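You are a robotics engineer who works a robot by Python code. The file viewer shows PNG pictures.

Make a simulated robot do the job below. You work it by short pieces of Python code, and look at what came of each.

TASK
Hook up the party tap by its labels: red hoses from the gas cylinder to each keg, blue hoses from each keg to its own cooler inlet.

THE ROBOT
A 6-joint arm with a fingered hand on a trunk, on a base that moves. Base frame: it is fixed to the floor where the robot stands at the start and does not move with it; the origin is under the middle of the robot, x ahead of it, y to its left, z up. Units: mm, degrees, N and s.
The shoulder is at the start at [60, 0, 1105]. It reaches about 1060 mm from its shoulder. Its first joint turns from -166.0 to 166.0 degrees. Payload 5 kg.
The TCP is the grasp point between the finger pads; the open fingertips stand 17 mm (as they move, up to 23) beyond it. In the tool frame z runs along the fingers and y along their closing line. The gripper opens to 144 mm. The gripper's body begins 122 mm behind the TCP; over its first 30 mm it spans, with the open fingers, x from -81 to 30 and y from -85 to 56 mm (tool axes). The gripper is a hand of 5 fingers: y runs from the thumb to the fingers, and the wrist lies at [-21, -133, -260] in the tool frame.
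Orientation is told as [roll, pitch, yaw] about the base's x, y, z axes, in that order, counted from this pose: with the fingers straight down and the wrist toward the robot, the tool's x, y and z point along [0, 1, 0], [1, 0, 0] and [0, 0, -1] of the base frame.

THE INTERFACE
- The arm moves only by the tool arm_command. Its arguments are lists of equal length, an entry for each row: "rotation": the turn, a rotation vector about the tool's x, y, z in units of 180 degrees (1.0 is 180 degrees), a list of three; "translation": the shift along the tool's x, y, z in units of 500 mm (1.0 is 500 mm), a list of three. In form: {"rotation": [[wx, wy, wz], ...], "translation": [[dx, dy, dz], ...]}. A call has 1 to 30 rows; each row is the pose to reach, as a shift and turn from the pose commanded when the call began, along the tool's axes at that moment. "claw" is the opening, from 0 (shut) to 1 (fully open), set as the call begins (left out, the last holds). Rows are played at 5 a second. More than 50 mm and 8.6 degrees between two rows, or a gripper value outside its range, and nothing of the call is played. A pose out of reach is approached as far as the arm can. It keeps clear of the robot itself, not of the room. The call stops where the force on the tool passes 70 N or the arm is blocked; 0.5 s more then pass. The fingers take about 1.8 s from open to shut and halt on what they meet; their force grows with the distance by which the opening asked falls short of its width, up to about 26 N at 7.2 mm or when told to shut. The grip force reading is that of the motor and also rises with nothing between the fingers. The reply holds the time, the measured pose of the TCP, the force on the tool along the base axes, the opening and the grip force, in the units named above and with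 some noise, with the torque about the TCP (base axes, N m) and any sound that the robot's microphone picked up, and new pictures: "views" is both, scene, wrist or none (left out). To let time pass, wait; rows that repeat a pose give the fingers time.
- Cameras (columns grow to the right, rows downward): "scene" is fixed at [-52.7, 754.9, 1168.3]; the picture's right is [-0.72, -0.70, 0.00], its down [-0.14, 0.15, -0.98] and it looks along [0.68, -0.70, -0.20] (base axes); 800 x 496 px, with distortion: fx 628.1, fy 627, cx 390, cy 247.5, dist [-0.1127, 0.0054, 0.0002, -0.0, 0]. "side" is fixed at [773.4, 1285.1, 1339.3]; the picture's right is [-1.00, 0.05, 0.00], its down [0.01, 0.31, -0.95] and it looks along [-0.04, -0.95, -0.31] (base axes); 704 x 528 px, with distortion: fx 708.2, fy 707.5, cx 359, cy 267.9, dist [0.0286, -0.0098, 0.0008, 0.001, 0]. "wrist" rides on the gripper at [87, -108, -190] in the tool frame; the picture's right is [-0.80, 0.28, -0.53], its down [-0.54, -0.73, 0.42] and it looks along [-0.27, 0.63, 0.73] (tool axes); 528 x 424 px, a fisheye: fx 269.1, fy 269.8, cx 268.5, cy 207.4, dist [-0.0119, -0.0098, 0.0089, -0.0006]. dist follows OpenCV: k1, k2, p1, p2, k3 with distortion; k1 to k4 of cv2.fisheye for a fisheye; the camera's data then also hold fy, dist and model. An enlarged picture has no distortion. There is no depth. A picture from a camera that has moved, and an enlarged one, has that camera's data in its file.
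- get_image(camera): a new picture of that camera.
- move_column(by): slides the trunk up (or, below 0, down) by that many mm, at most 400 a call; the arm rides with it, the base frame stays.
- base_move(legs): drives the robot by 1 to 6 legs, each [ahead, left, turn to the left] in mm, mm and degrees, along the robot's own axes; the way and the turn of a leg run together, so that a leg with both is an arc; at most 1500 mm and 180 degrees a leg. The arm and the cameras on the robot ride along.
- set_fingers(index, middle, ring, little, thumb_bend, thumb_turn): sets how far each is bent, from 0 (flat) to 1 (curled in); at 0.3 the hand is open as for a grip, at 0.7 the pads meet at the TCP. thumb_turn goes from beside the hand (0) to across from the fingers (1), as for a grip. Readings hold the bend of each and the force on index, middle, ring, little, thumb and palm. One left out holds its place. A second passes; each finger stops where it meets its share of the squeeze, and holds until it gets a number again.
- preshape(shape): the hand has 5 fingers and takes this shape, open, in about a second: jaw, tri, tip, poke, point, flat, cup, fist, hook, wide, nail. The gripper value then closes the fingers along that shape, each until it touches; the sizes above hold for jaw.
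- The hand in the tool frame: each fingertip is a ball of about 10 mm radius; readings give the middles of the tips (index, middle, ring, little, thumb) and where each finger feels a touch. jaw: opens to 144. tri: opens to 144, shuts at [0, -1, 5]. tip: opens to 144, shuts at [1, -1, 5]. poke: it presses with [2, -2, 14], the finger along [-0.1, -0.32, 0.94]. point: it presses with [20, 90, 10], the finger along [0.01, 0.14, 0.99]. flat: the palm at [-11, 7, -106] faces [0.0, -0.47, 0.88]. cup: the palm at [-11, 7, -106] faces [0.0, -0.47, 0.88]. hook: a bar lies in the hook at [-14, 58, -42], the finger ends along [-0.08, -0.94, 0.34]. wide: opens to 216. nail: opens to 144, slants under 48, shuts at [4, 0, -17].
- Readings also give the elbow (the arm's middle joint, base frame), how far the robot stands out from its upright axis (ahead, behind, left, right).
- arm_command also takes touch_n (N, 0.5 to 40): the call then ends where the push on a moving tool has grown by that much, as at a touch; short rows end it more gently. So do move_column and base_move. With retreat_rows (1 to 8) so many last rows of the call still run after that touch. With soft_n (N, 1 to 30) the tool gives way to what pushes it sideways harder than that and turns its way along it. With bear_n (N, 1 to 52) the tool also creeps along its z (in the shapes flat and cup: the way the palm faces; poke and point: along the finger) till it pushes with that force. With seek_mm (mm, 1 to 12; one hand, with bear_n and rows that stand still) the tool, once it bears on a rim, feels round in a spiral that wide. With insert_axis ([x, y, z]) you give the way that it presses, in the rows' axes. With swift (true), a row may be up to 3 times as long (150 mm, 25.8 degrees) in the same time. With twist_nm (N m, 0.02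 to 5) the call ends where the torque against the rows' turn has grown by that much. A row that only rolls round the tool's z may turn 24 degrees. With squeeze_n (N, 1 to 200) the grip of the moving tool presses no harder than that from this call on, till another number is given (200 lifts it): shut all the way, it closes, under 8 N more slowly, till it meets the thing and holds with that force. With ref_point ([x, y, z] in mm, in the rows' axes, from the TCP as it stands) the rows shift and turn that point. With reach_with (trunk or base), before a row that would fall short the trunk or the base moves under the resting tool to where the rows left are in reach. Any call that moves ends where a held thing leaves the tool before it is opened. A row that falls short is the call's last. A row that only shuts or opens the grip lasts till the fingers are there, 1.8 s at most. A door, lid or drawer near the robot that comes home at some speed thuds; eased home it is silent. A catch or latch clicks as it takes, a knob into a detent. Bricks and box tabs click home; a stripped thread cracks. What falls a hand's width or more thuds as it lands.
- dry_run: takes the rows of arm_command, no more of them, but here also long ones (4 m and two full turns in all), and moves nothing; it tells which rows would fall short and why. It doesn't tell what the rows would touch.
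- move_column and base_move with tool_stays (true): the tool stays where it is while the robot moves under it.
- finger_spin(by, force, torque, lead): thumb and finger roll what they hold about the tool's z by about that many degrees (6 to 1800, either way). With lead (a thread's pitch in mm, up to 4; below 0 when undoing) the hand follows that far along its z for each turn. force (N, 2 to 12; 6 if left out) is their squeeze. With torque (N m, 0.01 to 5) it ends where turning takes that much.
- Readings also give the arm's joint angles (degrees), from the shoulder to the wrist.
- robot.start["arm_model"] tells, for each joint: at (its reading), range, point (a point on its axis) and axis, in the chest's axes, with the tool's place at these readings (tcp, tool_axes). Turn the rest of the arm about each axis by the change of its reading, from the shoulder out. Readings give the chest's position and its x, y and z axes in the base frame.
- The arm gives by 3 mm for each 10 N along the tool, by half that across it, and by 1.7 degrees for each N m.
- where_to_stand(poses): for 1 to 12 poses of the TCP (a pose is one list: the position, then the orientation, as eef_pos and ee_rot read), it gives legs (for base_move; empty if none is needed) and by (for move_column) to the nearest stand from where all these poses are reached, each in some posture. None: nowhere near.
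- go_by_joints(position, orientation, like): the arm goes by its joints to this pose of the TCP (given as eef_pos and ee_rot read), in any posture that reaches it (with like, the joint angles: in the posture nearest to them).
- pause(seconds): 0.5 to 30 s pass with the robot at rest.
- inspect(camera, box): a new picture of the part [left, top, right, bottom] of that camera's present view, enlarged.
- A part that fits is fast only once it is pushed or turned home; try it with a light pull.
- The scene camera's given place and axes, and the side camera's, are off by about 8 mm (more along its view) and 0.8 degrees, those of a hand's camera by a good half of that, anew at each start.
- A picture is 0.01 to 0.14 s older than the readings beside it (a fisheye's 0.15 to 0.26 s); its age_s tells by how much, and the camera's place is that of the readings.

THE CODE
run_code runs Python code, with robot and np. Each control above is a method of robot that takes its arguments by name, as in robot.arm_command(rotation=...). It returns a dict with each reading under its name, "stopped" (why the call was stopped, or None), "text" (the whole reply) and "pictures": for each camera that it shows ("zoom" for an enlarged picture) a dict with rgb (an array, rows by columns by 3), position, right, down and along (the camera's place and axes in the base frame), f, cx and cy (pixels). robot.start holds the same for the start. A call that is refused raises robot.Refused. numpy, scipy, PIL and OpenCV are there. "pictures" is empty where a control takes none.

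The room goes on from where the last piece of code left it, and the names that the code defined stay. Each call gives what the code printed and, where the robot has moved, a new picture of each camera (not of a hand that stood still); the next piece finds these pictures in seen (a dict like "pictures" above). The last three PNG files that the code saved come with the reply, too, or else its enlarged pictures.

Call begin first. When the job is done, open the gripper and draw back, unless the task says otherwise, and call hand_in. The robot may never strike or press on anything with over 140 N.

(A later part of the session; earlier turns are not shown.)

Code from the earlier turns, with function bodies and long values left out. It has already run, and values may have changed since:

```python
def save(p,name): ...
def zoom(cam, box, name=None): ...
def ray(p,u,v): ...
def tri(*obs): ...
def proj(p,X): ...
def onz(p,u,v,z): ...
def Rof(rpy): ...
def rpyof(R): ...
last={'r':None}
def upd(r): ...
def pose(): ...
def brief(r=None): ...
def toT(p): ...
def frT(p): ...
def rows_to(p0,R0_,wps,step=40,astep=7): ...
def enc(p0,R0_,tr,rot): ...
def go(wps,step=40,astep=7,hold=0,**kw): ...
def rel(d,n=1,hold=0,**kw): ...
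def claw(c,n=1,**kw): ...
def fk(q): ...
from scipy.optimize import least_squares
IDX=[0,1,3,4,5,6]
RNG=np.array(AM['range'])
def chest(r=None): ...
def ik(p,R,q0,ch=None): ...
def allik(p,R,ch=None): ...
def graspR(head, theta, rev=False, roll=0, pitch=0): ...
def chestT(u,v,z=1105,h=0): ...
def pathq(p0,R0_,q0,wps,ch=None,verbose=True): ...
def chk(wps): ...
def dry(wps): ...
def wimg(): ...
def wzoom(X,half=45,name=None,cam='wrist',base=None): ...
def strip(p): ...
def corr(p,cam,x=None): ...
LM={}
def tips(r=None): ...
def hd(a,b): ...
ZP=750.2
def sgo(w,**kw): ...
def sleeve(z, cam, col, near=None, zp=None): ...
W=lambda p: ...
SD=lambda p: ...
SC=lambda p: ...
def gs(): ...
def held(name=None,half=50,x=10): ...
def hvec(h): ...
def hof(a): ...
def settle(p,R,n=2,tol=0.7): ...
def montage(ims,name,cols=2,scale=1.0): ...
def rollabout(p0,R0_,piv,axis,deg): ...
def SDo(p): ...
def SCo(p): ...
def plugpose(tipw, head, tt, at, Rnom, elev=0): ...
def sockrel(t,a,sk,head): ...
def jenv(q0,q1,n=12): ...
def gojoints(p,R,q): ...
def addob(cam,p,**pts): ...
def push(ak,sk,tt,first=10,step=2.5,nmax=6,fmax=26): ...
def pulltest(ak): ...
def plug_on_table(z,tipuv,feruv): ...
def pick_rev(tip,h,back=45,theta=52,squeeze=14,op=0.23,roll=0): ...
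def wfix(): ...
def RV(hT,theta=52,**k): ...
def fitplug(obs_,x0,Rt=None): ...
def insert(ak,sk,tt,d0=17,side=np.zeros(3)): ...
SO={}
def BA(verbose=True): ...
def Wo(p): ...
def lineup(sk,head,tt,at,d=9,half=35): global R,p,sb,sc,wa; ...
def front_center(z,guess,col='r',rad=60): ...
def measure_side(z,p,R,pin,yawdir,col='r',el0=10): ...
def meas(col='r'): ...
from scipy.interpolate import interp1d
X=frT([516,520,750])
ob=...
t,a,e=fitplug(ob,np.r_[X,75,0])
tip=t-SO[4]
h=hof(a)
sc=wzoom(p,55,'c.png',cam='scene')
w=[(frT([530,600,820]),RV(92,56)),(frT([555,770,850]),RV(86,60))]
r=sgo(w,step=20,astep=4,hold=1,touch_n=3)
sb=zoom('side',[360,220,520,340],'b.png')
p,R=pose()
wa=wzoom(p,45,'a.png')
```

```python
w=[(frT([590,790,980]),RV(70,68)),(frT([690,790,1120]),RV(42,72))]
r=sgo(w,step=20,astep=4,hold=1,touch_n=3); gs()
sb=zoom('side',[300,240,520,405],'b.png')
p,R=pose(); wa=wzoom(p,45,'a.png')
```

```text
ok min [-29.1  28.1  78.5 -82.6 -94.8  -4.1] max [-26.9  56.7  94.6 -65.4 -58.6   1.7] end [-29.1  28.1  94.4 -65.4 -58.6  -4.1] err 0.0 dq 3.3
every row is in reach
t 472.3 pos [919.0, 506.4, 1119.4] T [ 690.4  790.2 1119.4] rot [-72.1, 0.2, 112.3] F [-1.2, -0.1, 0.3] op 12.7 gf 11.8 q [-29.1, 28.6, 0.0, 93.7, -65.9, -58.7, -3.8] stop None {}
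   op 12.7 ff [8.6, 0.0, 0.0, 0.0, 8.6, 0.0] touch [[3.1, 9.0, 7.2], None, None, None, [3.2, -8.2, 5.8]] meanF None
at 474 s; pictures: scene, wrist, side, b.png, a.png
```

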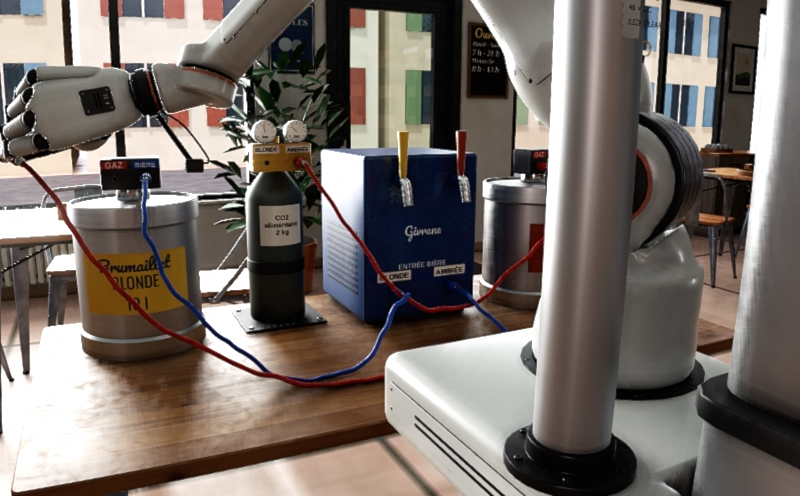

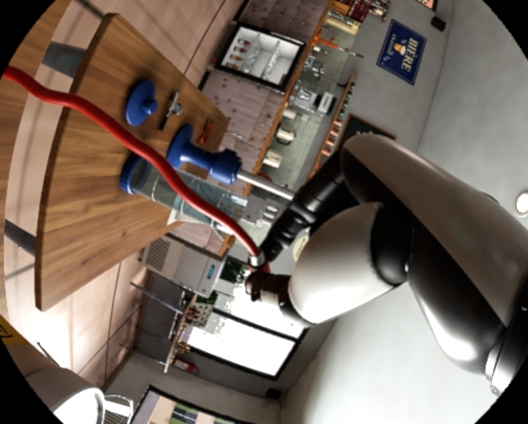

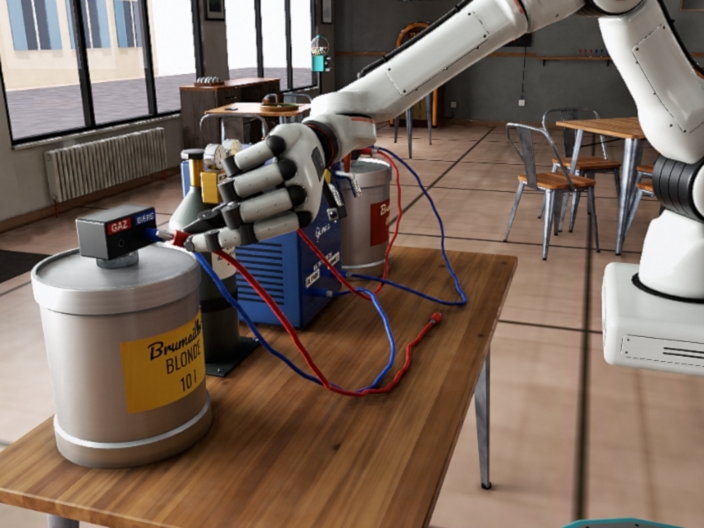

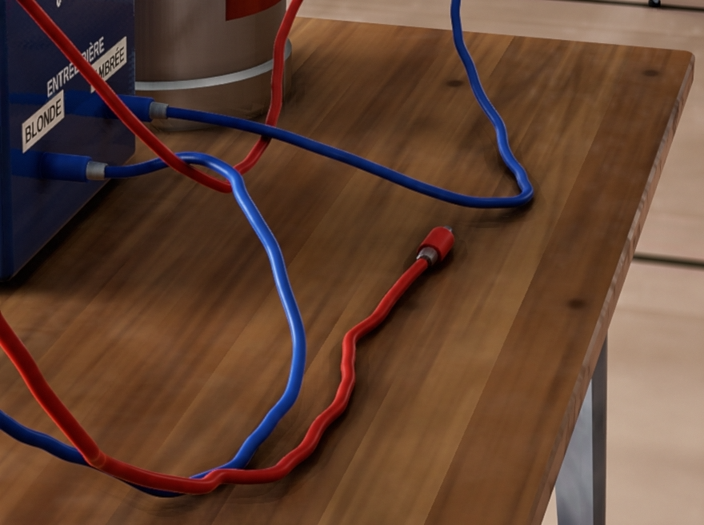

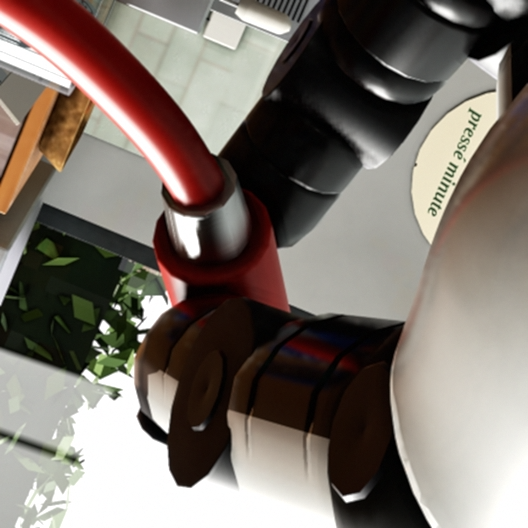

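```python
print('R2R',toT(onz(SD(sb),447,232,ZP)),toT(onz(SD(sb),425,260,ZP)))
sk=LM['K1gas'].copy(); head=-27.2; ak=hvec(head)
g=sk-SO[4]-ak*83+[0,0,4]
w=[(frT([770,700,1090]),RV(10,62)),(g,graspR(head,52,True))]
r=sgo(w,step=18,astep=4,hold=3); gs()
p,R=pose(); wa=wzoom(p+ak*20,55,'a.png'); sc=wzoom(p+ak*35,40,'c.png',cam='scene'); sb=wzoom(p+ak*35,45,'b.png',cam='side')
for n in ('K1gas','K1beer'): print(n,proj(SD(sb),LM[n]),proj(SC(sc),LM[n]),proj(Wo(wa),LM[n]))
```

```text
R2R [549.6  28.  750.2] [554.   81.8 750.2]
 ok min [-31.   24.4  90.6 -86.7 -56.2 -11.7] max [-29.   29.   98.9 -57.7  -5.8  22. ] end [-31.   29.   90.6 -86.7  -5.8  22. ] err 0.0 dq 14.4
every row is in reach
STOPPED stopped in row 16: the held thing left the tool; the commanded pose is now the measured one
t 477.1 pos [984.9, 345.8, 1057.5] T [ 807.2  661.8 1057.5] rot [-51.9, 0.0, 62.7] F [0.6, -0.5, 0.0] op 0.1 gf 13.4 q [-31.2, 29.1, 0.0, 90.5, -88.4, -5.5, 23.6] stop stopped in row 16: the held thing left the tool; the commanded pose is now the measured one {'heard': 'thud'}
   op 0.1 ff [0.1, 0.0, 0.0, 0.1, 0.1, 0.0] touch None meanF [0.47, -0.67, -1.13]
K1gas [116.  203.2] [412.  197.7] [272.8 387.4]
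K1beer [314.8 130.1] [720.  189.7] [202.3 626.2]
at 477 s; pictures: scene, wrist, side, a.png, c.png, b.png
```

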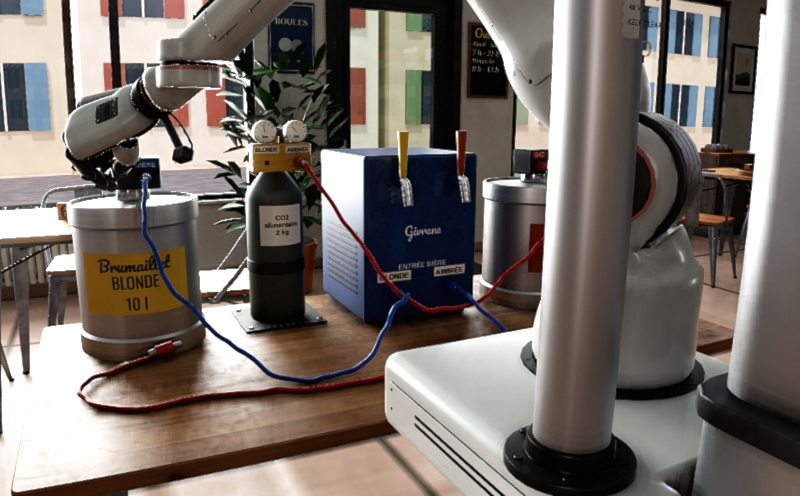

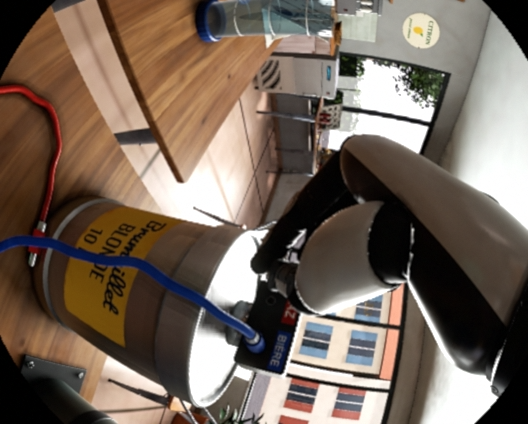

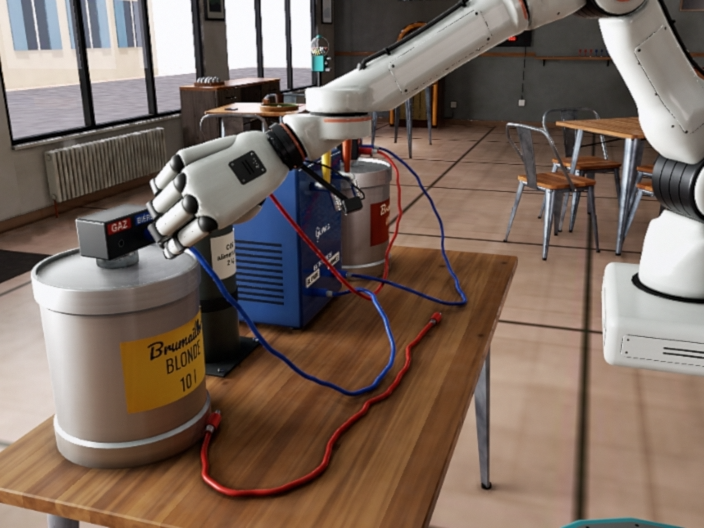

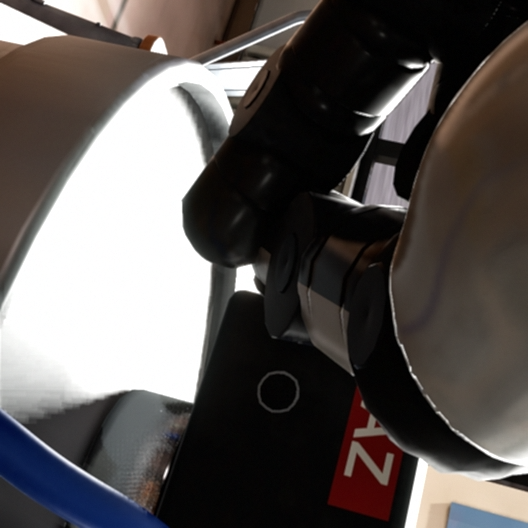

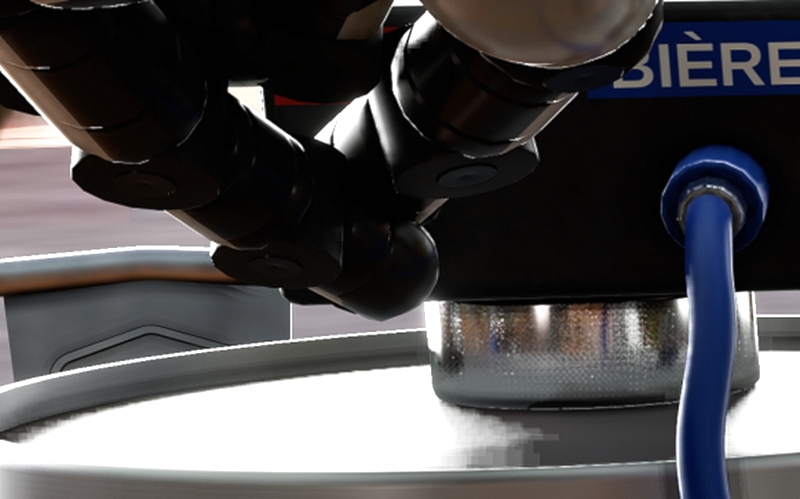

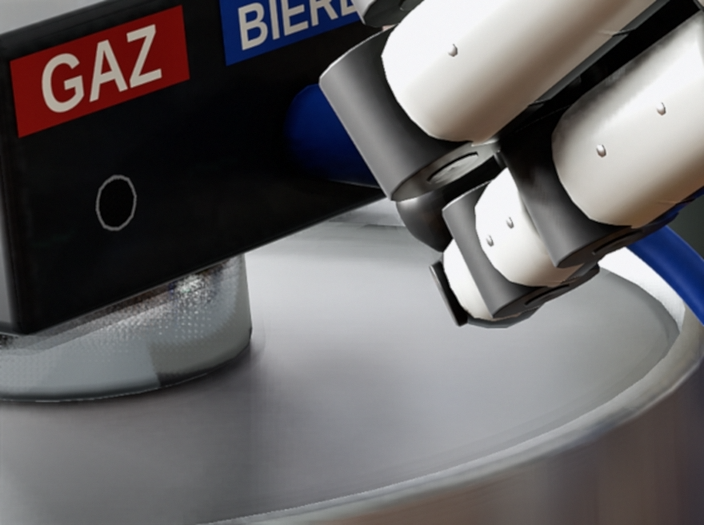

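```python
addob('wrist',wa,K1gas=(278,391))
w=[(frT([740,660,1090]),RV(5,52)),(frT([620,620,1080]),RV(20,52))]
r=sgo(w,step=30,astep=5,hold=1,claw=0.23)
sb=zoom('side',[170,385,270,460],'b.png'); sc=zoom('scene',[110,310,230,385],'c.png')
```

```text
ok min [-30.8   4.2  93.4 -87.7 -38.9  13.6] max [-24.6  26.7 121.6 -80.2  -8.4  23. ] end [-24.6   4.2 121.6 -80.2 -38.9  13.6] err 0.0 dq 3.3
every row is in reach
t 479.4 pos [793.5, 369.7, 1080.8] T [ 619.2  618.8 1080.8] rot [-52.2, 0.2, 90.2] F [-0.8, -0.3, 0.2] op 32.0 gf 0.0 q [-24.6, 4.3, 0.0, 121.3, -80.7, -38.9, 13.8] stop None {}
at 479 s; pictures: scene, wrist, side, b.png, c.png
```

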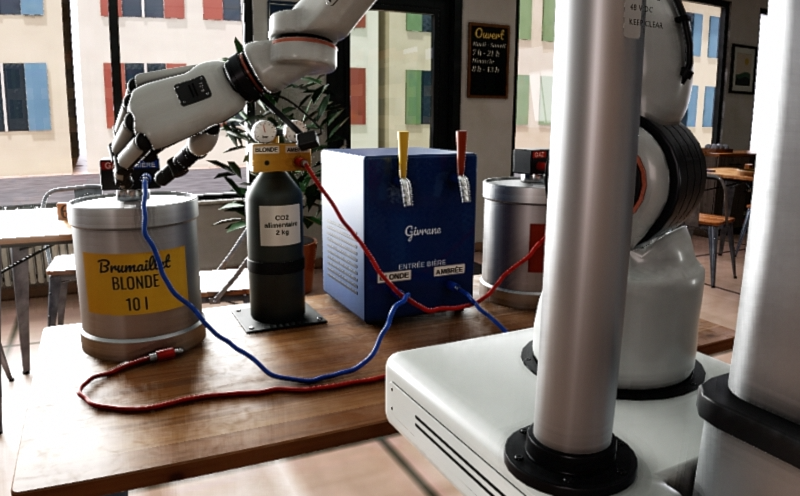

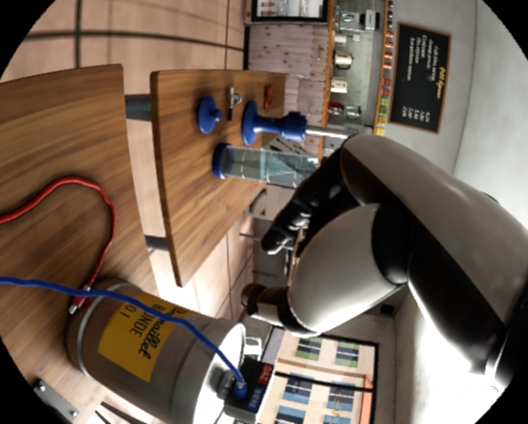

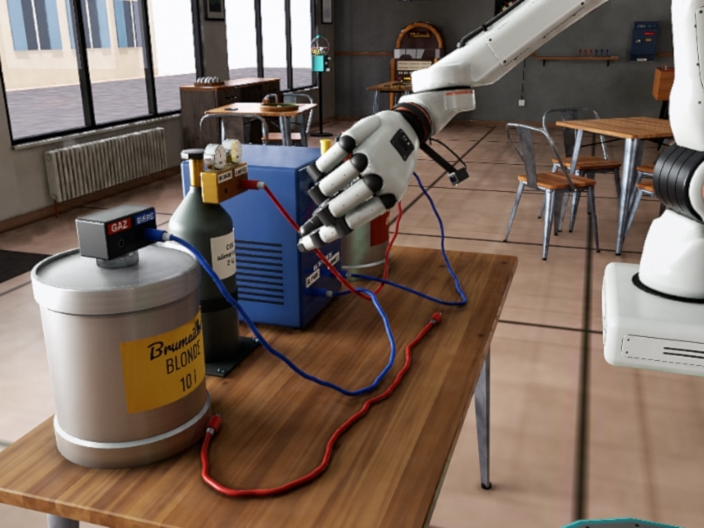

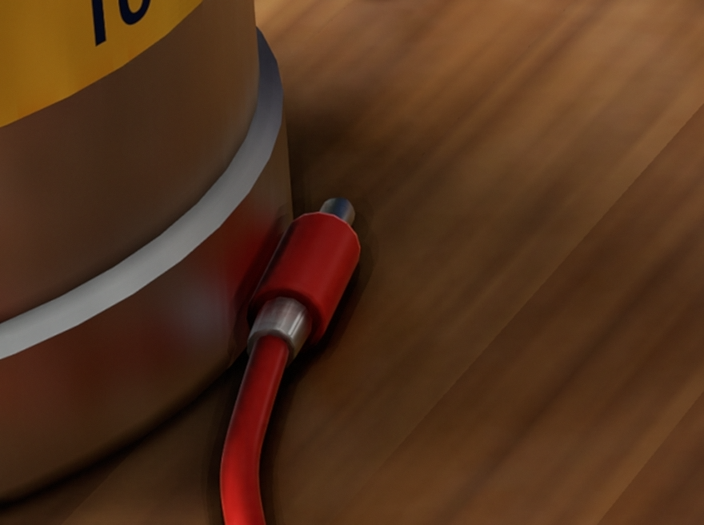

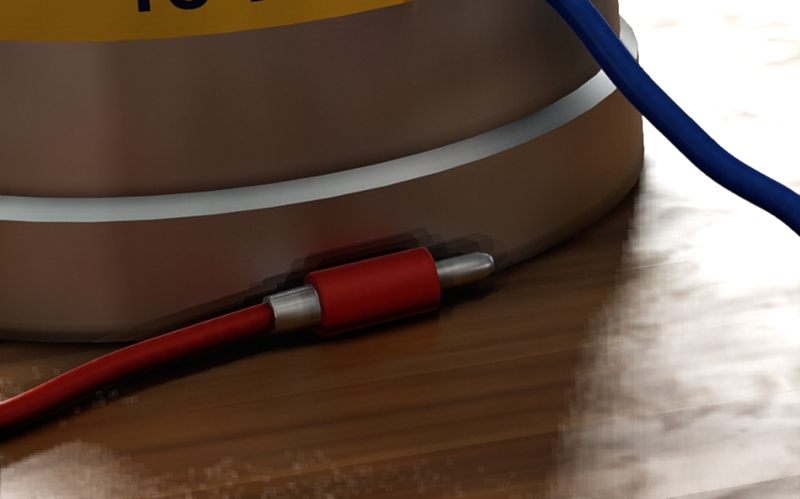

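```python
BA(False)
t,a,e=fitplug([(SD(sb),340,210,0),(SD(sb),272,346,62),(SC(sc),493,262,0),(SC(sc),431,277,18),(SC(sc),272,313,62)],np.r_[frT([775,560,750]),-100,0]); print('A',toT(t),hof(a)+20,e, toT(t-a*62))
d_=robot.get_image(camera='side')['pictures']['side']
for uv in [(207,440),(205,460),(206,477),(216,487),(235,493),(270,491),(300,482),(324,465),(331,442),(350,422),(367,404),(392,388),(407,365),(411,347),(430,327)]:
    print(uv,toT(onz(SD(d_),*uv,744.5)).round())
P=np.array([toT(onz(SD(d_),*uv,740))[:2] for uv in [(58,455),(80,464),(110,468),(150,464),(185,451),(205,435)]])
s=least_squares(lambda x:np.hypot(*(P-x[:2]).T)-x[2],[900,620,115]); print('keg',s.x,s.fun)
print(RNG); print(chest())
```

```text
stn 2 [-1.6  0.4  0.4]
stn 3 [-0.4  1.4 -0.2]
stn 4 [-0.4  1.9 -0. ]
wrist K2beer [-1.1  0.4]
wrist Gam [1.2 0.2]
wrist B1Ltip [-1.   0.1]
wrist B1Ltip [ 0.3 -1.2]
cost 8.476815189904702 50
A [809.2 563.2 748.5] -75.64072021452706 0.4523077668015958 [793.9 623.2 749.8]
(207, 440) [793. 630. 744.]
(205, 460) [770. 679. 744.]
(206, 477) [748. 715. 744.]
(216, 487) [723. 732. 744.]
(235, 493) [692. 737. 744.]
(270, 491) [649. 719. 744.]
(300, 482) [617. 688. 744.]
(324, 465) [599. 640. 744.]
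(331, 442) [610. 580. 744.]
(350, 422) [600. 516. 744.]
(367, 404) [590. 453. 744.]
(392, 388) [565. 386. 744.]
(407, 365) [561. 290. 744.]
(411, 347) [572. 209. 744.]
(430, 327) [557.  99. 744.]
keg [930.3 611.8 124.7] [ 1.7 -2.  -1.2  1.5  1.5 -1.4]
[[-164.  164.]
 [ -84.  118.]
 [   0.    0.]
 [   2.  147.]
 [-164.  164.]
 [-164.  164.]
 [-172.  172.]]
(array([ 124.7,  224.5, 1116. ]), array([[ 0.9,  0.3,  0. ],
       [-0.3,  0.9,  0. ],
       [-0. , -0. ,  1. ]]))
at 479 s; pictures: none, as the robot has not moved
```

```python
c0,C0=chest()
def CH(du=0,dv=0,dz=0): return (c0+frT([du,dv,0])+[0,0,dz],C0)
seqA=[(frT([705,736,850]),RV(-9)),(frT([705,736,754]),RV(-9)),(frT([550,750,765]),RV(-20)),(frT([706,674,850]),RV(-31)),(frT([706,674,754]),RV(-31)),(frT([700,670,900]),RV(-20,60)),(frT([740,665,1060]),RV(-7,60)),(frT([808,662,1060]),RV(-7)),(frT([866,655,1060]),RV(-7))]
for du,dv,dz in [(0,0,0),(0,150,0),(0,250,0),(0,350,0),(0,0,150),(0,0,-150),(0,200,-100),(0,200,100)]:
    ch=CH(du,dv,dz); print('---',du,dv,dz)
    for q in allik(*seqA[-1],ch):
        print('  sock q',q[IDX].round()); pathq(*seqA[-1],q,seqA[-2::-1],ch)
```

```text
--- 0 0 0
  sock q [ -28.   37.   79. -116.  -11.   53.]
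 ok min [ -63.1   21.1   82.8 -109.4  -52.3  -89.3] max [-28.8  57.4 109.9  69.7  -5.9  45.2] end [-44.2  44.9  99.6  26.3 -30.1 -69.4] err 0.0 dq 48.7
  sock q [ -28.   37.   79.   58.   11. -133.]
 BAD min [ -63.1   21.1   82.8   66.2    6.  -290.4] max [ -28.8   57.4  109.9  228.6   52.3 -139.3] end [ -44.2   44.9   99.6  190.9   30.1 -264.7] err 0.0 dq 48.7
--- 0 150 0
  sock q [-14.  28.  92. -88. -23.  23.]
 ok min [-52.3  11.3  96.  -83.6 -63.7 -68.5] max [-15.2  50.3 129.   47.8 -20.5  18.8] end [-30.5  36.1 117.7   3.5 -40.2 -50.9] err 0.0 dq 13.7
  sock q [ -14.   28.   92.   81.   23. -168.]
 BAD min [ -52.3   11.3   96.    85.4   20.5 -271.2] max [ -15.2   50.3  129.   200.4   63.7 -172.3] end [ -30.5   36.1  117.7  162.8   40.2 -251.7] err 0.0 dq 13.7
--- 0 250 0
  sock q [ -4.  26.  96. -86. -32.  21.]
 ok min [-40.    7.9  99.7 -83.5 -73.5 -58. ] max [ -4.9  48.  140.   36.3 -31.1  18.1] end [-18.5  32.7 125.2 -10.7 -46.2 -43.1] err 0.0 dq 9.1
  sock q [  -4.   26.   96.   77.   32. -175.]
 BAD min [ -40.1    7.9   99.7   80.2   31.1 -264.6] max [  -4.9   48.   140.   181.1   73.5 -178.2] end [ -18.5   32.7  125.2  145.2   46.2 -247.2] err 0.0 dq 9.1
--- 0 350 0
  sock q [  6.  26.  95. -87. -43.  22.]
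 BAD min [-21.3   7.8  99.4 -85.5 -82.5 -49.7] max [  6.1  47.  147.2  21.2 -42.1  19.9] end [ -4.6  31.1 128.6 -26.  -51.2 -36.7] err 0.0 dq 7.0
  sock q [   6.   26.   95.   71.   43. -180.]
 BAD min [ -21.4    7.8   99.5   72.6   42.1 -268.9] max [   6.1   47.   147.2  161.3   82.5 -182.1] end [  -4.6   31.1  128.6  127.1   51.2 -243.6] err 0.0 dq 7.0
--- 0 0 150
  sock q [-28.  48.  82. -34. -15. -28.]
 ok min [-63.1  37.2  78.1 -26.2 -58.3 -74.1] max [-28.8  79.1 108.1  61.5 -16.3 -35.1] end [-44.2  64.7  89.9  24.6 -41.5 -60.8] err 0.0 dq 9.5
  sock q [-28.  48.  82. 138.  15. 144.]
 BAD min [-63.1  37.2  78.1 145.6  16.4  80.8] max [-28.8  79.1 108.1 216.2  58.3 136.6] end [-44.2  64.7  89.9 183.1  41.5  97.7] err 0.0 dq 9.9
--- 0 0 -150
  sock q [ -28.   31.   65. -153.  -28.  100.]
 BAD min [ -63.1   11.6   70.1 -331.1  -43.3  100.1] max [ -28.8   38.8  112.8 -154.4   -5.9  284.8] end [ -44.2   28.8  100.5 -316.1  -14.4  263.8] err 0.0 dq 38.3
  sock q [-28.  31.  65.  13.  28. -95.]
 ok min [ -63.1   11.6   70.1 -163.6    5.9  -93. ] max [-28.8  38.8 112.8  12.5  43.3  92.3] end [ -44.2   28.8  100.5 -143.3   14.4   76.6] err 0.0 dq 38.3
--- 0 200 -100
  sock q [ -10.   21.   87. -110.  -31.   50.]
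 ok min [ -46.8    0.6   91.6 -108.9  -53.9  -77.1] max [-10.1  33.6 141.   42.2 -19.   48.1] end [-24.8  20.1 123.6 -13.6 -29.4 -43.1] err 0.0 dq 13.1
  sock q [ -10.   21.   87.   54.   31. -146.]
 BAD min [ -46.8    0.6   91.6   55.7   19.  -273.3] max [ -10.1   33.6  141.   203.3   53.9 -147.3] end [ -24.8   20.1  123.6  151.5   29.5 -238.1] err 0.0 dq 13.0
--- 0 200 100
  sock q [-10.  35.  97. -61. -29.  -5.]
 ok min [-46.8  21.5 101.1 -57.4 -77.9 -54.7] max [-10.1  64.7 127.4  43.8 -29.8  -8.5] end [-24.8  49.6 116.2   2.3 -54.5 -46.9] err 0.0 dq 8.6
  sock q [-10.  35.  97. 104.  30. 160.]
 BAD min [-46.8  21.5 101.1 107.4  29.8  90.6] max [-10.1  64.7 127.4 184.   77.9 156.3] end [-24.8  49.6 116.2 153.4  54.5 104.2] err 0.0 dq 9.5
at 479 s; pictures: none, as the robot has not moved
```

```python
seqB=[(frT([552,70,850]),RV(-95)),(frT([552,70,754]),RV(-95)),(frT([570,120,830]),RV(-60,60)),(frT([620,220,900]),RV(-20,62)),(frT([700,340,1040]),RV(0,62)),(frT([786,379,1080]),RV(0)),(frT([844,379,1080]),RV(0))]
for du,dv,dz in [(0,0,150),(0,0,200),(0,0,260)]:
    ch=CH(du,dv,dz); print('--- A',du,dv,dz)
    for q in allik(*seqA[-1],ch):
        if q[5]<0: print('  sock q',q[IDX].round()); pathq(*seqA[-1],q,seqA[-2::-1],ch)
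for du,dv,dz in [(0,0,0),(0,0,150),(0,0,200),(-80,0,0),(0,-150,0),(0,-150,150)]:
    ch=CH(du,dv,dz); print('--- B',du,dv,dz)
    for q in allik(*seqB[-1],ch):
        print('  sock q',q[IDX].round()); pathq(*seqB[-1],q,seqB[-2::-1],ch)
print({k:v for k,v in robot.start.items() if k not in ('pictures','text','arm_model')})
```

```text
--- A 0 0 150
  sock q [-28.  48.  82. -34. -15. -28.]
 ok min [-63.1  37.2  78.1 -26.2 -58.3 -74.1] max [-28.8  79.1 108.1  61.5 -16.3 -35.1] end [-44.2  64.7  89.9  24.6 -41.5 -60.8] err 0.0 dq 9.5
--- A 0 0 200
  sock q [-28.  54.  80. -25. -19. -36.]
 ok min [-63.1  43.6  70.2 -18.5 -59.  -71.6] max [-28.8  87.1 106.5  61.3 -20.6 -40.9] end [-44.2  71.9  84.6  24.6 -43.7 -59.4] err 0.0 dq 7.6
--- A 0 0 260
  sock q [-28.  60.  78. -18. -23. -41.]
 ok min [-63.1  51.7  57.8 -13.  -60.5 -72.4] max [-28.8  97.8 103.3  61.4 -25.2 -44.3] end [-44.2  81.1  76.6  24.7 -45.  -58.7] err 0.0 dq 6.4
--- B 0 0 0
  sock q [  1.  23.  96. -89. -45.  25.]
 BAD min [ -3.5   6.9 100.5 -87.9 -81.8 -62.9] max [ 17.3  44.9 151.7  79.3 -44.4  23.1] end [ -3.4  26.8 138.6  79.3 -61.8 -62.9] err 0.0 dq 6.8
  sock q [   1.   23.   96.   67.   45. -178.]
 BAD min [  -3.5    6.9  100.5   68.9   44.4 -276.3] max [  17.3   44.9  151.7  226.    81.8 -180.2] end [  -3.4   26.8  138.6  226.    61.8 -276.3] err 0.0 dq 7.0
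--- B 0 0 150
  sock q [  1.  36. 100. -68. -45.  -2.]
 ok min [  -3.6   28.3  104.4  -65.6 -102.3  -51.4] max [ 17.2  71.2 137.5  73.7 -45.2  -4.9] end [ -3.4  54.7 127.3  73.7 -72.6 -42.6] err 0.0 dq 5.9
  sock q [  1.  36. 100.  89.  45. 154.]
 BAD min [ -3.6  28.3 104.4  90.9  45.2  73.7] max [ 17.2  71.2 137.5 213.4 102.3 151.5] end [ -3.5  54.7 127.3 213.4  72.6  97. ] err 0.0 dq 7.2
--- B 0 0 200
  sock q [  1.  42. 100. -62. -46.  -9.]
 ok min [  -3.6   35.4  103.7  -59.2 -105.5  -52. ] max [ 17.2  79.4 132.1  73.2 -46.8 -12.1] end [ -3.5  63.4 121.7  73.2 -74.9 -39. ] err 0.0 dq 5.3
  sock q [  1.  42. 100.  94.  46. 147.]
 BAD min [ -3.6  35.4 103.7  96.3  46.8  70.8] max [ 17.2  79.4 132.1 211.3 105.5 143.4] end [ -3.5  63.4 121.7 211.3  74.9  99. ] err 0.0 dq 7.0
--- B -80 0 0
  sock q [  1.  36.  77. -97. -47.  36.]
 ok min [ -2.9  17.3  82.3 -94.8 -70.2 -72.9] max [ 13.4  48.  139.5  83.  -45.   33. ] end [ -2.8  32.8 125.   83.  -57.8 -72.9] err 0.0 dq 7.4
  sock q [   1.   36.   77.   59.   47. -169.]
 BAD min [  -2.9   17.3   82.3   61.1   45.  -283.8] max [  13.4   48.   139.5  232.1   70.2 -171.1] end [  -2.8   32.8  125.   232.1   57.8 -283.8] err 0.0 dq 7.3
--- B 0 -150 0
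  sock q [-15.  26.  93. -92. -30.  28.]
 BAD min [-29.9   8.3  96.6 -89.2 -77.1 -67.1] max [-14.   46.2 149.8 107.6 -27.7  24.7] end [-26.9  29.6 132.  107.6 -68.5 -67.1] err 0.0 dq 10.5
  sock q [ -15.   26.   93.   73.   30. -167.]
 BAD min [ -29.9    8.3   96.6   76.1   27.8 -284.8] max [ -14.    46.2  149.8  250.    77.1 -170. ] end [ -26.9   29.6  132.   250.    68.5 -284.8] err 0.0 dq 10.6
--- B 0 -150 150
  sock q [-15.  38.  96. -58. -32.  -8.]
 ok min [-29.9  29.7 100.5 -54.2 -96.2 -49.8] max [-14.1  71.3 137.3  99.2 -32.8 -12. ] end [-26.9  55.4 121.4  99.2 -70.4 -48.9] err 0.0 dq 7.1
  sock q [-15.  38.  96. 106.  32. 155.]
 BAD min [-29.9  29.7 100.5 109.   32.8  79.2] max [-14.1  71.3 137.3 240.3  96.2 151.2] end [-27.   55.4 121.4 240.3  70.4  92.2] err 0.0 dq 8.6
{'stopped': None, 'clock': 0.0, 'eef_pos': [120.6, -461.9, 1171.3], 'ee_rot': [0.0, -0.1, 0.0], 'force': [0.4, -0.7, -0.5], 'ft_torque': [0.0, 0.04, 0.01], 'opening': 143.6, 'gripper_force': 0.0, 'shape': 'jaw', 'bend': [0.3, 0.3, 0.3, 0.3, 0.3, 0.97], 'finger forces': [0.0, 0.0, 0.0, 0.0, 0.0, 0.0], 'fingertips': [[9.0, 81.2, 4.9], [-15.8, 82.4, 6.7], [-39.1, 83.8, -0.2], [-61.8, 80.4, -26.4], [0.2, -83.5, 3.2]], 'joint angles': [98.6, 6.1, 0.0, 92.2, 2.3, 107.3, -136.0], 'elbow': [50.4, -74.1, 1451.7], 'trunk travel left (down, up)': [-514.0, 76.0], 'robot x, y, heading': [-2.6, -0.6, -0.0], 'stands out': [319.0, 319.0, 319.0, 551.0], 'chest position': [-0.7, -0.5, 1105.0], 'chest axes': [[1.0, 0.0, 0.0004], [0.0, 1.0, 0.0008], [-0.0004, -0.0008, 1.0]]}
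at 479 s; pictures: none, as the robot has not moved
```

```python
print(last['r'].get('trunk travel left (down, up)'),last['r'].get('stands out'))
for du,dv,dz in [(0,0,55),(0,100,55),(0,150,55),(0,200,55)]:
    ch=CH(du,dv,dz); print('--- A',du,dv,dz)
    for q in allik(*seqA[-1],ch):
        if q[5]<0: print('  sock q',q[IDX].round()); pathq(*seqA[-1],q,seqA[-2::-1],ch)
for du,dv,dz in [(0,0,55),(-50,0,55),(0,150,55),(-50,150,55)]:
    ch=CH(du,dv,dz); print('--- B',du,dv,dz)
    for q in allik(*seqB[-1],ch):
        if q[5]<0: print('  sock q',q[IDX].round()); pathq(*seqB[-1],q,seqB[-2::-1],ch)
S=SC(robot.get_image(camera='scene')['pictures']['scene'])
print(toT(S['position']))
for x in (385,535,640,710): 
    o,d=ray(S,x,200); print(x,hof(d)+20)
```

```text
[-524.0, 66.0] [611.0, 319.0, 421.0, 319.0]
--- A 0 0 55
  sock q [-28.  40.  81. -78.  -9.  13.]
 ok min [-63.1  26.3  84.9 -64.1 -55.1 -82.3] max [-28.8  65.  109.6  65.5  -8.9  -0.4] end [-44.2  51.8  97.1  25.1 -35.1 -65.2] err 0.0 dq 22.0
--- A 0 100 55
  sock q [-19.  34.  91. -70. -19.   5.]
 ok min [-56.6  19.8  94.7 -63.3 -63.7 -68.3] max [-20.   60.2 120.9  52.6 -18.4  -1.5] end [-35.6  46.2 110.   12.1 -42.9 -54.1] err 0.0 dq 13.9
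--- A 0 150 55
  sock q [-14.  32.  94. -70. -23.   5.]
 ok min [-52.3  17.4  98.  -65.5 -68.8 -62.6] max [-15.2  58.7 125.4  47.8 -23.1   0.2] end [-30.5  44.2 115.1   6.1 -46.5 -50.2] err 0.0 dq 11.5
--- A 0 200 55
  sock q [-10.  31.  96. -72. -28.   6.]
 ok min [-46.8  15.5 100.3 -68.1 -74.3 -57.9] max [-10.1  57.6 129.9  43.1 -27.8   2.2] end [-24.8  42.6 119.3   0.  -49.9 -47. ] err 0.0 dq 9.8
--- B 0 0 55
  sock q [  1.  27.  99. -81. -44.  14.]
 BAD min [ -3.5  14.5 103.  -79.6 -91.2 -53.7] max [ 17.3  54.9 147.4  76.2 -43.9  12. ] end [ -3.4  37.2 135.5  76.2 -66.2 -53.7] err 0.0 dq 6.6
--- B -50 0 55
  sock q [  1.  34.  87. -87. -44.  21.]
 ok min [ -3.1  20.2  92.  -84.5 -82.3 -60.7] max [ 14.7  55.9 140.3  78.  -44.   18.5] end [ -3.   39.7 127.4  78.  -62.7 -60.7] err 0.0 dq 7.1
--- B 0 150 55
  sock q [ 16.  30.  94. -86. -59.  19.]
 ok min [ 16.4  19.7  98.1 -85.  -82.4 -54.6] max [ 41.   55.3 138.4  49.7 -59.   17. ] end [ 21.2  38.4 131.6  49.7 -60.8 -54.6] err 0.0 dq 5.2
--- B -50 150 55
  sock q [ 15.  38.  82. -89. -59.  25.]
 ok min [ 15.   24.9  87.  -87.9 -75.6 -60.7] max [ 36.2  56.6 132.1  53.7 -56.1  22.4] end [ 18.6  41.  123.8  53.7 -56.1 -60.7] err 0.0 dq 5.6
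[-306.2  688.2 1170. ]
385 -25.40906373079028
535 -39.03098954986803
640 -48.07069781565946
710 -53.74397675324167
at 479 s; pictures: none, as the robot has not moved
```

```python
r=sgo([(frT([590,500,1060]),RV(15,52))],step=30,astep=5,hold=1)
r=upd(robot.move_column(by=55)); brief()
r=upd(robot.base_move(legs=[[0,150,0]])); brief(); STN=5
print(r['robot x, y, heading'],toT(chest()[0]))
```

```text
ok min [-23.   -5.4 123.8 -79.6 -46.5   8.6] max [-11.4   2.7 135.5 -77.4 -39.8  12.4] end [-11.4  -5.4 135.5 -77.4 -46.5   8.6] err 0.0 dq 2.2
every row is in reach
t 481.0 pos [724.7, 268.7, 1059.9] T [ 589.1  500.4 1059.9] rot [-52.2, 0.2, 84.9] F [0.0, 0.4, 1.0] op 32.0 gf 0.1 q [-11.8, -5.5, 0.0, 135.4, -77.6, -46.0, 8.7] stop None {}
t 482.2 pos [725.0, 268.2, 1115.1] T [ 589.5  500.  1115.1] rot [-52.0, 0.3, 84.9] F [-0.6, -0.1, -0.2] op 32.0 gf 0.0 q [-11.8, -5.4, 0.0, 135.4, -77.6, -46.0, 8.6] stop None {}
t 483.9 pos [776.5, 408.9, 1116.1] T [ 589.8  649.8 1116.1] rot [-52.0, 0.3, 84.9] F [-0.3, -0.2, 0.1] op 32.0 gf 0.1 q [-11.8, -5.4, 0.0, 135.4, -77.7, -45.9, 8.6] stop None {}
[174.1, 362.5, -20.1] [  40.   403.8 1170.9]
at 484 s; pictures: scene, wrist, side
```

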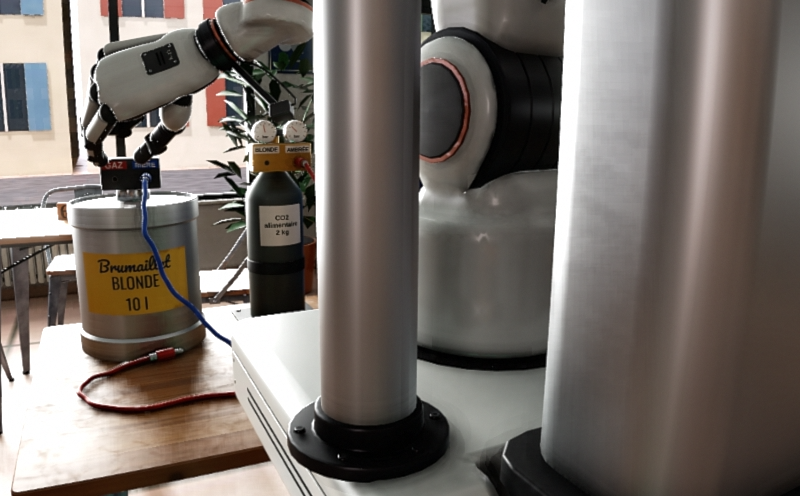

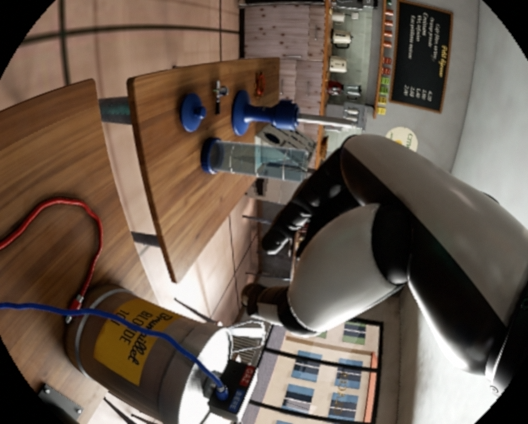

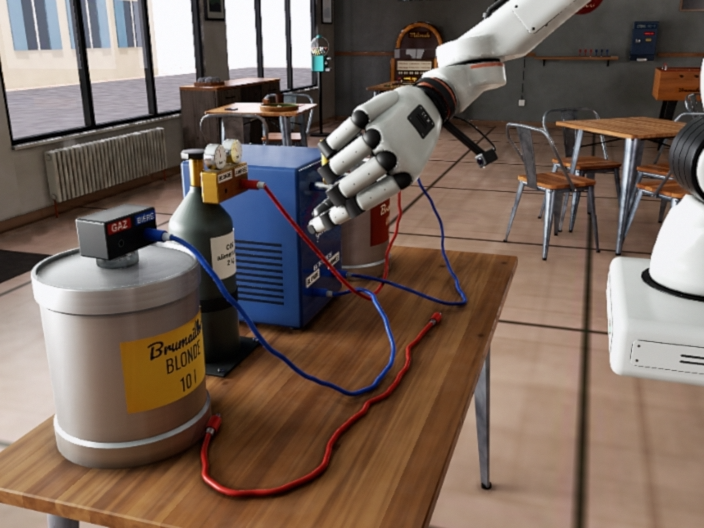

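```python
w=[(frT([650,730,1000]),RV(0,55)),(frT([700,736,830]),RV(-9,56))]
r=sgo(w,step=35,astep=6,hold=2)
X=frT([705,736,744.5]); wa=wzoom(X,70,'a.png'); sb=wzoom(X,55,'b.png',cam='side')
```

```text
ok min [-31.8  -3.2 115.3 -72.1 -55.2 -52.5] max [-13.9  48.4 135.6  12.5 -35.7   2.8] end [-31.8  48.4 115.3  12.5 -55.2 -52.5] err 0.0 dq 9.1
every row is in reach
t 486.5 pos [909.7, 453.2, 829.3] T [699.8 737.  829.3] rot [-56.1, 0.1, 61.1] F [0.2, -0.2, 0.1] op 32.0 gf 0.0 q [-32.1, 48.4, 0.0, 115.3, 12.8, -55.1, -52.8] stop None {}
at 487 s; pictures: scene, wrist, side, a.png, b.png
```

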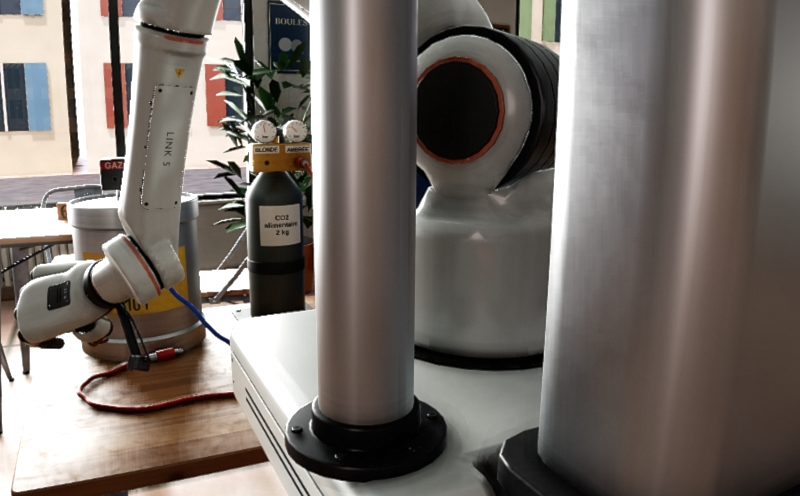

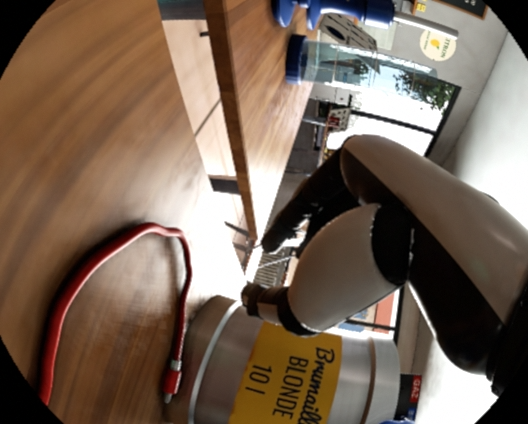

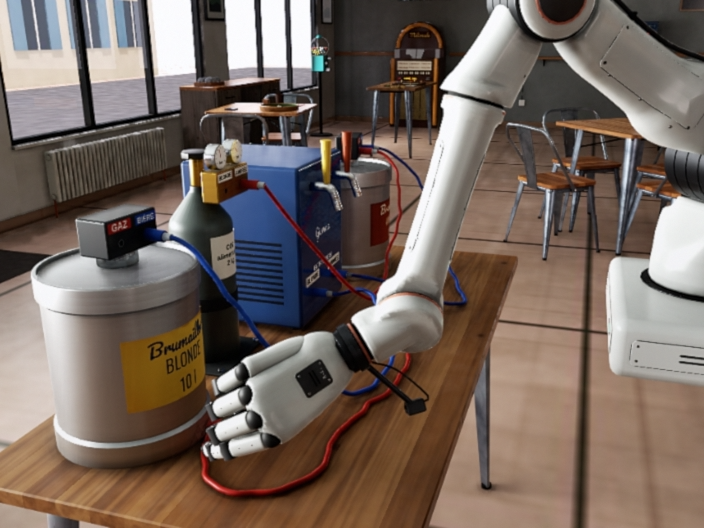

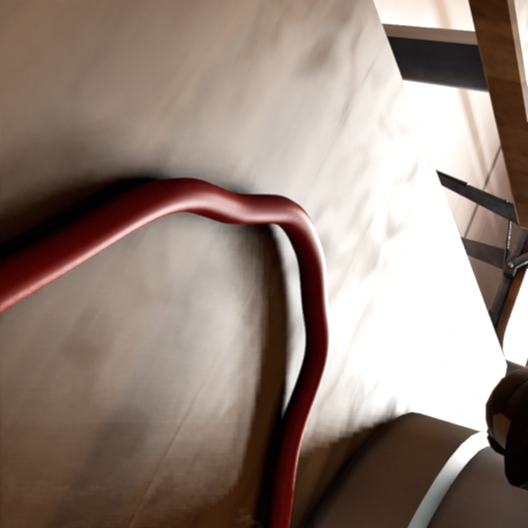

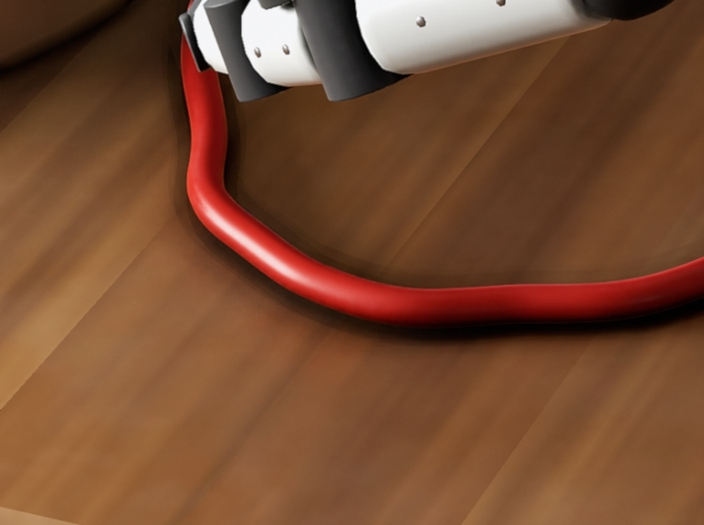

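```python
def tricurve(c1,pts1,c2,pts2):
    sp=np.array(pts2,float); f=interp1d(np.arange(len(sp)),sp,axis=0); S=f(np.linspace(0,len(sp)-1,300)); out=[]
    for uv in pts1:
        o,d=ray(c1,*uv); best=None
        for s in S:
            o2,d2=ray(c2,*s); A=np.stack([d,-d2],1); k=np.linalg.lstsq(A,o2-o,rcond=None)[0]; q=o+d*k[0]; e=np.linalg.norm(q-o2-d2*k[1])+0.03*abs(q[2]-746)
            if best is None or e<best[0]: best=(e,q)
        out.append(best[1]); print(uv,toT(best[1]),'e %.1f'%best[0],'table',toT(onz(c1,*uv,744.5)))
    return np.array(out)
Q=tricurve(W(wa),[(60,252),(120,220),(180,195),(215,201),(245,209),(285,210),(308,240),(315,330)],SD(sb),[(200,60),(208,140),(206,195),(240,232),(290,266),(350,295),(410,307),(500,303),(600,302),(700,278)])
for uv in [(206,195),(240,232),(290,266),(350,295),(410,307),(500,303),(600,302)]: print(toT(onz(SD(sb),*uv,744.5)))
```

```text
(60, 252) [635.6 700.4 733.9] e 4.5 table [622.9 697.3 744.5]
(120, 220) [633.2 709.4 743.9] e 0.9 table [632.4 709.2 744.5]
(180, 195) [640.5 720.6 747.8] e 0.1 table [645.1 722.3 744.5]
(215, 201) [656.  727.  745.9] e 0.1 table [658.  727.7 744.5]
(245, 209) [668.6 731.5 746.2] e 0.0 table [671.3 732.5 744.5]
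(285, 210) [683.7 739.7 747.8] e 0.1 table [689.6 741.9 744.5]
(308, 240) [703.5 739.9 747.9] e 0.2 table [710.  742.1 744.5]
(315, 330) [738.4 723.5 746.3] e 0.1 table [742.2 724.4 744.5]
[750.5 713.4 744.5]
[736.7 723.4 744.5]
[720.3 731.3 744.5]
[703.2 736.7 744.5]
[689.  736.7 744.5]
[671.2 729.8 744.5]
[650.9 723.2 744.5]
at 487 s; pictures: none, as the robot has not moved
```

```python
r=pick_rev(frT([706,738.5,750]),-28,back=4,theta=56,op=0.17)
p,R=pose(); wa=wzoom(p,45,'a.png'); sb=wzoom(p,45,'b.png',cam='side')
```

```text
ok min [-31.7  50.8 110.   11.9 -60.4 -52. ] max [-31.4  58.  114.2  12.7 -56.8 -50.8] end [-31.4  58.  110.   12.7 -60.4 -50.8] err 0.0 dq 2.5
every row is in reach
t 488.0 pos [915.3, 454.2, 768.0] T [704.8 739.9 768. ] rot [-55.9, -0.1, 61.9] F [0.3, -0.8, -0.7] op 22.6 gf 0.1 q [-31.6, 58.2, 0.0, 109.6, 12.9, -60.1, -50.9] stop None {}
t 491.2 pos [912.6, 454.1, 754.6] T [702.3 738.8 754.6] rot [-55.9, -0.1, 61.9] F [-0.3, 0.7, 0.7] op 22.6 gf 0.0 q [-31.6, 60.2, 0.0, 108.6, 13.4, -61.5, -50.6] stop stopped in row 10: the force on the tool changed by as much as was asked; the commanded pose now lies on the row's line, as far along as the tool got {}
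   op 22.6 ff [0.1, 0.0, 0.0, 0.1, 0.7, 0.0] touch [None, None, None, None, [3.5, -28.8, 18.3]] meanF None
[[709.6 760.1 751.1]
 [702.5 714.7 752.7]]
at 491 s; pictures: scene, wrist, side, a.png, b.png
```

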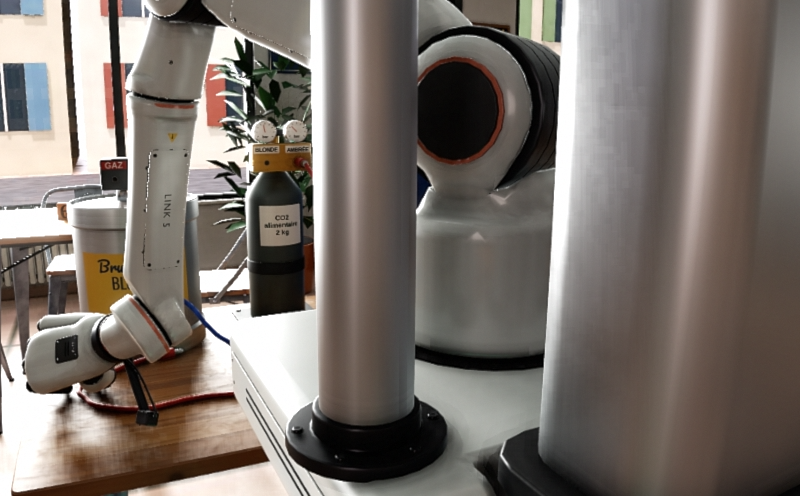

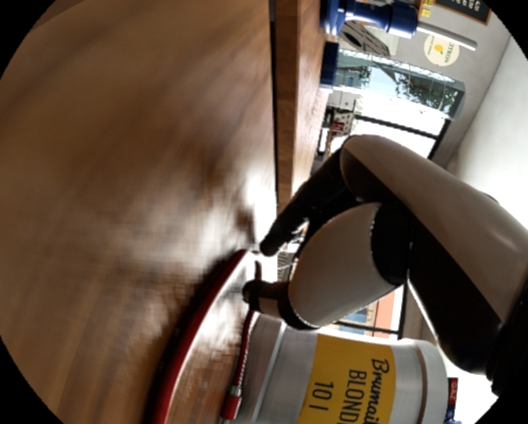

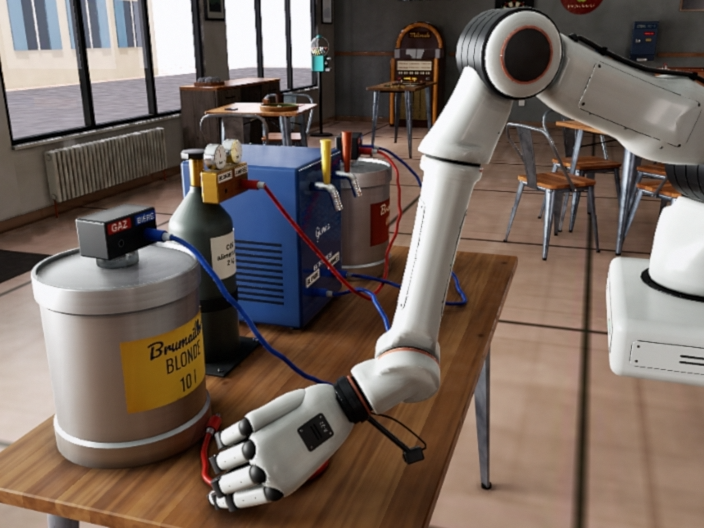

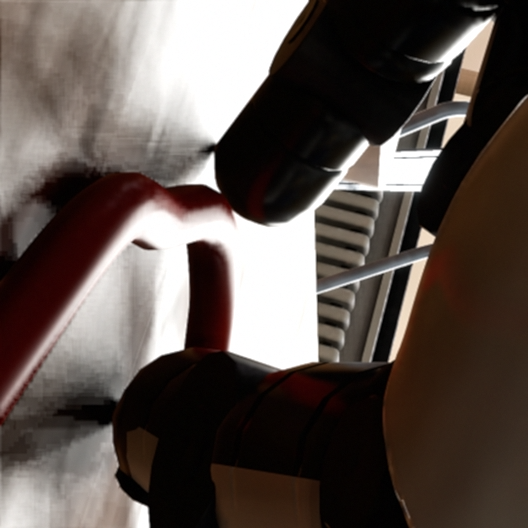

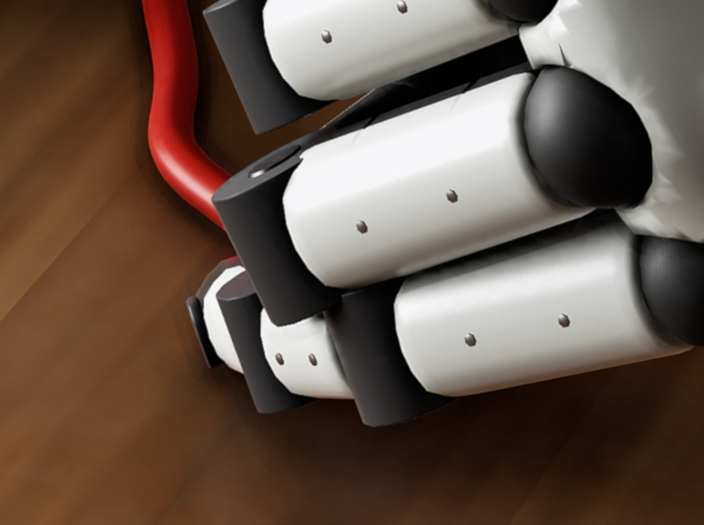

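```python
w=[(frT([680,742,758]),RV(-10,56)),(frT([575,755,760]),RV(-15,56))]
chk(w); dry(w)
r=claw(0.0,n=6,squeeze_n=8); brief(); gs()
if min(r['finger forces'][0],r['finger forces'][4])>1.5:
    r=go(w,step=14,astep=3,hold=1); brief(); gs()
p,R=pose(); wa=wzoom(p,45,'a.png')
```

```text
ok min [-48.8  56.5 110.3  16.2 -73.5 -51. ] max [-32.9  59.4 122.2  42.  -62.4 -47.9] end [-48.8  56.5 122.2  42.  -73.5 -47.9] err 0.0 dq 3.8
every row is in reach
t 492.9 pos [912.5, 454.1, 756.4] T [702.2 738.8 756.4] rot [-56.3, -0.1, 62.0] F [0.9, 1.6, 4.2] op 0.0 gf 8.1 q [-31.7, 60.2, 0.0, 108.7, 13.4, -61.6, -50.6] stop None {}
   op 0.0 ff [1.0, 0.0, 0.1, 0.0, 2.7, 0.0] touch [[8.4, 13.4, 15.6], None, None, None, [5.3, -18.8, 19.4]] meanF [0.27, 0.75, 2.34]
at 493 s; pictures: scene, wrist, side, a.png
```

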